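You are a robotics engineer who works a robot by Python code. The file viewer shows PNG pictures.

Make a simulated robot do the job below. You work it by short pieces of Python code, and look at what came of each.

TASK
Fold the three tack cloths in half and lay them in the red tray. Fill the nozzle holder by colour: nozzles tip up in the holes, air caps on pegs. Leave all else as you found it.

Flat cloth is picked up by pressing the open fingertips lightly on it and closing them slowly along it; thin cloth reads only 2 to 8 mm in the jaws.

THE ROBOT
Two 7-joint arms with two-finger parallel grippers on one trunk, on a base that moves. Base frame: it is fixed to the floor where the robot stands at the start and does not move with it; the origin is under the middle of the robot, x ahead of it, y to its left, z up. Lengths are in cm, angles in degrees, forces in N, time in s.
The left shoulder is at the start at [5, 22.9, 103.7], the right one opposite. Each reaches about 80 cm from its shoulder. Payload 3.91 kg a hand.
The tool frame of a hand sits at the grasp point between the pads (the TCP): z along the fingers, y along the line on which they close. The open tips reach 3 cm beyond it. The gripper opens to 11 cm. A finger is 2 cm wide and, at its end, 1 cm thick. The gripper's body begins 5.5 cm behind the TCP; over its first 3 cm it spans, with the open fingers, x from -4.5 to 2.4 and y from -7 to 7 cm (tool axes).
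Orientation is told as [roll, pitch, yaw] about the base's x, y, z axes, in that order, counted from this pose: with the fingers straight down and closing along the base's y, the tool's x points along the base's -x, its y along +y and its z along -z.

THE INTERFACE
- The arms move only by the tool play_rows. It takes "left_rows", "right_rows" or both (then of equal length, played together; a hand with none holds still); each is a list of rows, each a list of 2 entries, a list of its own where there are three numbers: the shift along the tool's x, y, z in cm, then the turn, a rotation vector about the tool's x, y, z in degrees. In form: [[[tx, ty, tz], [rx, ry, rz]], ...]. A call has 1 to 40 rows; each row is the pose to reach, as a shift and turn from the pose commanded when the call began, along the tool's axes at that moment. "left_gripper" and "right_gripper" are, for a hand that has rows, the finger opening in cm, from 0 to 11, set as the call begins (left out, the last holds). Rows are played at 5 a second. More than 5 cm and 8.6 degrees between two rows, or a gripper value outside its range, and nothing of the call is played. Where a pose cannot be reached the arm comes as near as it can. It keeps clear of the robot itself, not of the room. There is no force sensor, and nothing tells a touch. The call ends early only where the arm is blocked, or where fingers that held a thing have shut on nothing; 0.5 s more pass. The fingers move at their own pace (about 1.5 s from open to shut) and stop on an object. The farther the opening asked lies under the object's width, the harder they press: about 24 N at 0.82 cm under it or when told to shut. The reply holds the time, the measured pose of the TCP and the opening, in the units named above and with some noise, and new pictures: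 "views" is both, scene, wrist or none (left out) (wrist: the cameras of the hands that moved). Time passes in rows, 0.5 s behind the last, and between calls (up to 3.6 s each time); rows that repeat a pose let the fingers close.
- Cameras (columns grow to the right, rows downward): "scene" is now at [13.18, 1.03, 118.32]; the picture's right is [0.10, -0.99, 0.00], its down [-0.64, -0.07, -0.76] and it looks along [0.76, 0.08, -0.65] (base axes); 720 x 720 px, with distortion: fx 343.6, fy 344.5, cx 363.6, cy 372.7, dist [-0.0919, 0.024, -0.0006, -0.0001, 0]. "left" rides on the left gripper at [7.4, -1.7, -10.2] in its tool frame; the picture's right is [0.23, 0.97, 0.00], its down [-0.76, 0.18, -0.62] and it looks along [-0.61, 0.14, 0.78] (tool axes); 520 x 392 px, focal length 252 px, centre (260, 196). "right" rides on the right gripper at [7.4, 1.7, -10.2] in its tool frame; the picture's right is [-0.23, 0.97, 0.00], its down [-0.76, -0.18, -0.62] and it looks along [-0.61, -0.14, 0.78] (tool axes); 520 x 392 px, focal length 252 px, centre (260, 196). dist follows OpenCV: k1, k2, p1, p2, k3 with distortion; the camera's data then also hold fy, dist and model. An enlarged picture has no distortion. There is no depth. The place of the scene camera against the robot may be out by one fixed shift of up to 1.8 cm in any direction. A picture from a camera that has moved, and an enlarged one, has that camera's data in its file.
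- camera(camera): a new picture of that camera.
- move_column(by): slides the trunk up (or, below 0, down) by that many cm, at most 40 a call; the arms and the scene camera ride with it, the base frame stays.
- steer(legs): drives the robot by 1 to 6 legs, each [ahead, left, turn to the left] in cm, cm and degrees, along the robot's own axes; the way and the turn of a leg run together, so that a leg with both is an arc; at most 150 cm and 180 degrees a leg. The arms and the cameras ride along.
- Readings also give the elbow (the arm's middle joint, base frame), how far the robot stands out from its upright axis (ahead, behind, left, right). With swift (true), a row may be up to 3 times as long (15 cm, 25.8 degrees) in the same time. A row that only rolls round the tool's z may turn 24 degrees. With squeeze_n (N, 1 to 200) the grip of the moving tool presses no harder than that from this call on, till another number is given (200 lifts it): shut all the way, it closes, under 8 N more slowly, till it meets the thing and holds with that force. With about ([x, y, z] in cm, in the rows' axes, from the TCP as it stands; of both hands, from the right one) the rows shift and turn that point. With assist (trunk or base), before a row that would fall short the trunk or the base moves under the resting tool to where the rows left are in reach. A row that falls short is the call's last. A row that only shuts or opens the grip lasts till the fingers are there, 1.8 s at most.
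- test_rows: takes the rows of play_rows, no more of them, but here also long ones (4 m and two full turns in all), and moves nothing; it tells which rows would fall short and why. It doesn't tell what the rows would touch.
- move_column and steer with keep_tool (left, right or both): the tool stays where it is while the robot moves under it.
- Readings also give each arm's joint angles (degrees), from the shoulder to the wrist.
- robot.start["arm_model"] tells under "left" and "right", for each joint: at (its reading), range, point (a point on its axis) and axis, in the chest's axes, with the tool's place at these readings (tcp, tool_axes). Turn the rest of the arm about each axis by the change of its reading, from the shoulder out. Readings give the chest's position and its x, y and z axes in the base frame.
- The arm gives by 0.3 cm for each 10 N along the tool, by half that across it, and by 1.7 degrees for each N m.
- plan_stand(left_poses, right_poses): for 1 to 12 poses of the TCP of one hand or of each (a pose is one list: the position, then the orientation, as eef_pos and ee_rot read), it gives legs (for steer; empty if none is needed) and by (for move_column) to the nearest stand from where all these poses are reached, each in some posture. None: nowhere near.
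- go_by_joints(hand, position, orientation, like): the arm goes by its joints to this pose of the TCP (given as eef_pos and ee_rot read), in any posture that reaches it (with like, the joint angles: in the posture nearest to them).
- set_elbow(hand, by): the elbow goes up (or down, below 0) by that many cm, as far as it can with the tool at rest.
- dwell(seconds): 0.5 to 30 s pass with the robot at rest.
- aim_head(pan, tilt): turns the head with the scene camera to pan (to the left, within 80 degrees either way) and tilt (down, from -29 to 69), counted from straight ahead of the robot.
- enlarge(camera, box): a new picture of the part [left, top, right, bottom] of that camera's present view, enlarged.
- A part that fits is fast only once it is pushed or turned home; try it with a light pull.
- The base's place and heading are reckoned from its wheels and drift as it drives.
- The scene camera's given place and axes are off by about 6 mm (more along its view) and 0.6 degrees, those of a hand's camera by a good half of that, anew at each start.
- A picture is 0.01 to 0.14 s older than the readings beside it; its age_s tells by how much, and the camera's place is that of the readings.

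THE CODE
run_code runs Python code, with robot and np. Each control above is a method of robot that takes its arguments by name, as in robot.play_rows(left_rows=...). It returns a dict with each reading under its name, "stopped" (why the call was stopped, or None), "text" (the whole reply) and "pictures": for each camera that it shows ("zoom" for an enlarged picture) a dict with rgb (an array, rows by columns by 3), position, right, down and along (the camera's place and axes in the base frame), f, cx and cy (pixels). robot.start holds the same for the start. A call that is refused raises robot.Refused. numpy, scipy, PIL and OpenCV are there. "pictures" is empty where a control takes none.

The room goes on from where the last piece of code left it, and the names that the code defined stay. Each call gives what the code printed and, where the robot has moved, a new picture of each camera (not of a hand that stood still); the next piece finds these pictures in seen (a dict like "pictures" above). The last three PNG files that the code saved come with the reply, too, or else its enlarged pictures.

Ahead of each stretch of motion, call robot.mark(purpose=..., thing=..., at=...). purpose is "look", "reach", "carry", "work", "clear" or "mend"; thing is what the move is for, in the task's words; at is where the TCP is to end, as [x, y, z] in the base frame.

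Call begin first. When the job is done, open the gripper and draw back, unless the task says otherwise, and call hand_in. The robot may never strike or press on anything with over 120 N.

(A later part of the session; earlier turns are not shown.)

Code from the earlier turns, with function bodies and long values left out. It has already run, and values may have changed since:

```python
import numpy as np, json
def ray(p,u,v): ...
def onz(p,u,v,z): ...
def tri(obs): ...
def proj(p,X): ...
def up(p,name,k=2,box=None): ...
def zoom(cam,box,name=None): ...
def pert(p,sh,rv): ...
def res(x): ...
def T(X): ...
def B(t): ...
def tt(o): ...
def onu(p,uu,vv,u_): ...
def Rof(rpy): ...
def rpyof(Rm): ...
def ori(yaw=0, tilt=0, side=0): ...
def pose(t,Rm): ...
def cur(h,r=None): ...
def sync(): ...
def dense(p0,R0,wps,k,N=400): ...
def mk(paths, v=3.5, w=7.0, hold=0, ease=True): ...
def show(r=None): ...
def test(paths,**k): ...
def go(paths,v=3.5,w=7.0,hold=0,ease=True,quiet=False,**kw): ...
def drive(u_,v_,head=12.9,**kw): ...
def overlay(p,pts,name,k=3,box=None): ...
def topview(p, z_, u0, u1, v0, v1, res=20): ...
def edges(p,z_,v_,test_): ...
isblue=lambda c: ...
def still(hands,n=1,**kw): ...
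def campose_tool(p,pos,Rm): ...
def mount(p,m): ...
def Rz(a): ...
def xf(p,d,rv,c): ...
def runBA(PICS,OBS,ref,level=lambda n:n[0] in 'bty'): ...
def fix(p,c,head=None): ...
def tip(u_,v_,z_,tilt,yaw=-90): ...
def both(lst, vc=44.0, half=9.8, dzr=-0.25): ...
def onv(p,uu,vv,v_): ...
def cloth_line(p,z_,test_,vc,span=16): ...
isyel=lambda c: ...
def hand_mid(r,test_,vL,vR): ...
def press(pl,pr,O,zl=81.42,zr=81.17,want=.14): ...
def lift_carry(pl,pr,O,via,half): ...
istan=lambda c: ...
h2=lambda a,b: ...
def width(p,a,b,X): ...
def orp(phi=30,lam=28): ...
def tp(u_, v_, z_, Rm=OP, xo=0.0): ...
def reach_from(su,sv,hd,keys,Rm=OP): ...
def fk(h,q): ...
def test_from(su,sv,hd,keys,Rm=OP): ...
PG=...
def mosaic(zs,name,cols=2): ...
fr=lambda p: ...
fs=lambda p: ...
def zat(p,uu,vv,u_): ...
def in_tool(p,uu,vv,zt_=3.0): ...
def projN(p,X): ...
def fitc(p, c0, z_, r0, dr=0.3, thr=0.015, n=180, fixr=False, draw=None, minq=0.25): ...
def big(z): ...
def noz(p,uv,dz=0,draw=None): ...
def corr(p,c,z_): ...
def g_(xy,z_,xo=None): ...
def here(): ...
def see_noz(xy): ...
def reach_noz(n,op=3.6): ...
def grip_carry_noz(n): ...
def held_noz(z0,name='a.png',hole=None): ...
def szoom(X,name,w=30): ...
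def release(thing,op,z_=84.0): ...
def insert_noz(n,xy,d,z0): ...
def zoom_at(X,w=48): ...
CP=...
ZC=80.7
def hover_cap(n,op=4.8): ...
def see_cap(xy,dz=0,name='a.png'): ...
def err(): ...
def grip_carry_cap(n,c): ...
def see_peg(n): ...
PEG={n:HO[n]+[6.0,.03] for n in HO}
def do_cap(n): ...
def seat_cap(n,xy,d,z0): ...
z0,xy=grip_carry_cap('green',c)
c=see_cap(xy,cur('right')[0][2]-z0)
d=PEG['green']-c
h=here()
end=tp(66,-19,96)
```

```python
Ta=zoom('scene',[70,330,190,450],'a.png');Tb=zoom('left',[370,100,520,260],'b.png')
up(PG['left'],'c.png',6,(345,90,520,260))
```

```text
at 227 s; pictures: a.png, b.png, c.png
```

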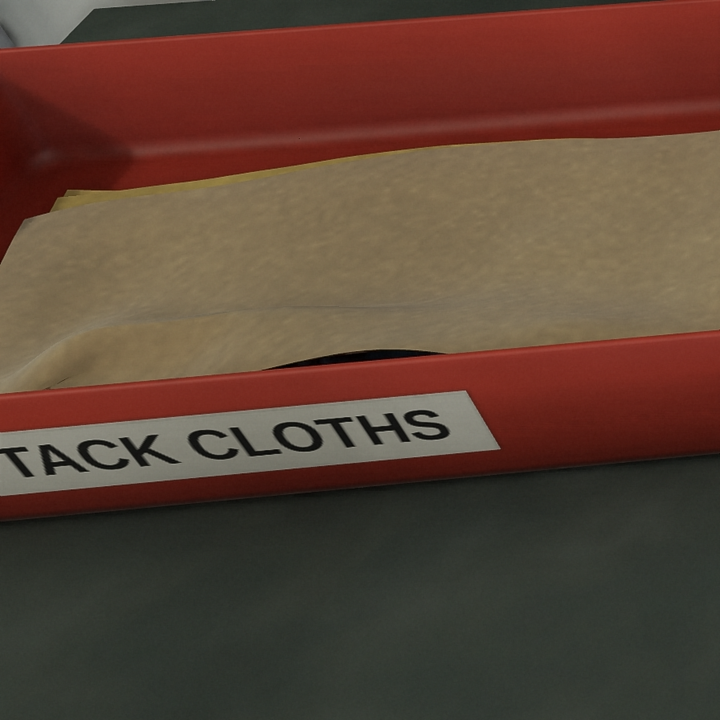

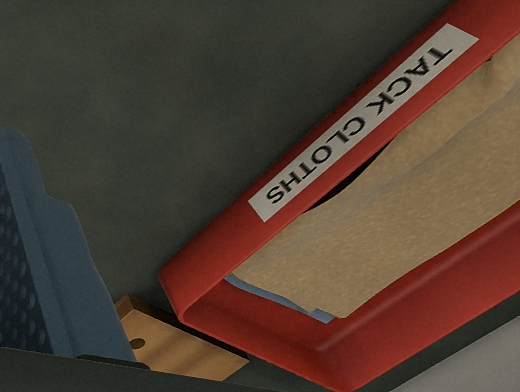

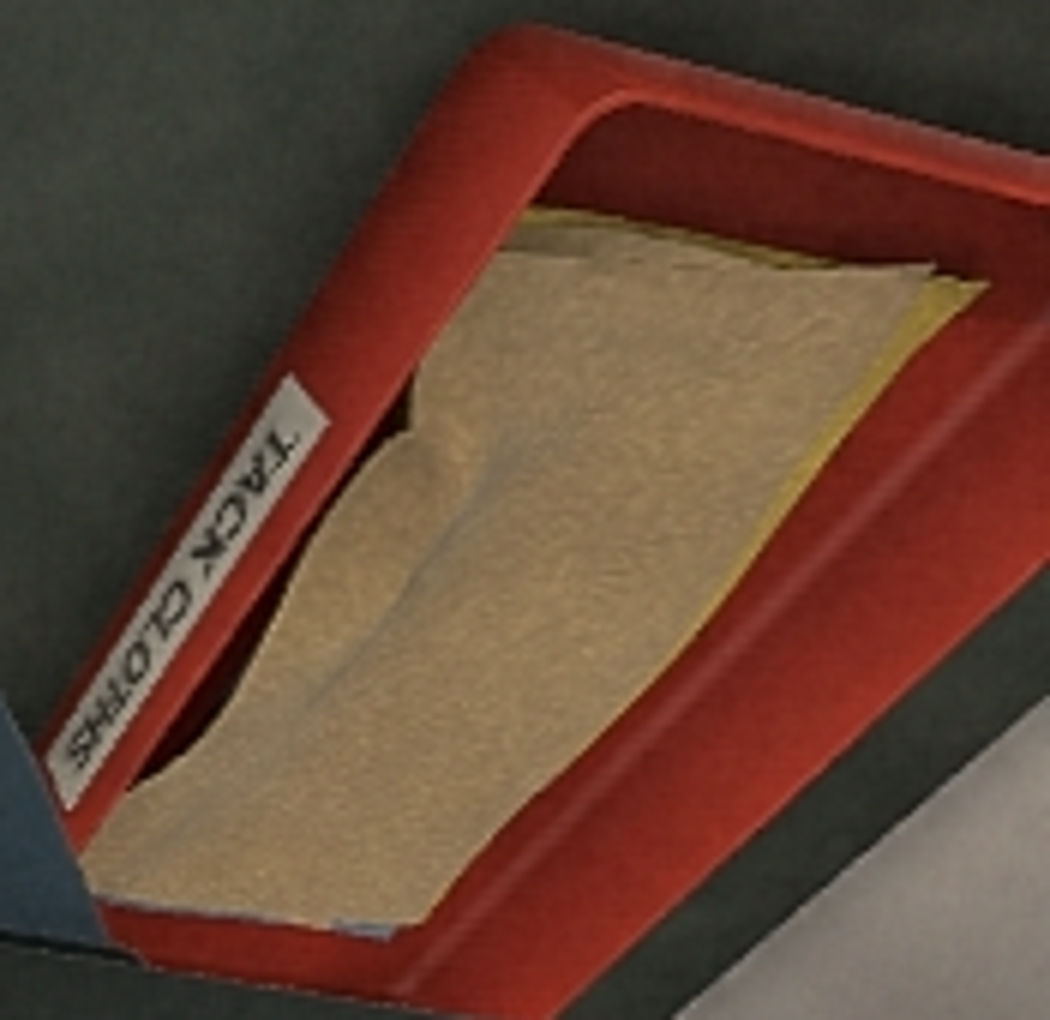

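Request:
hand_in()

```text
Handed in.
```

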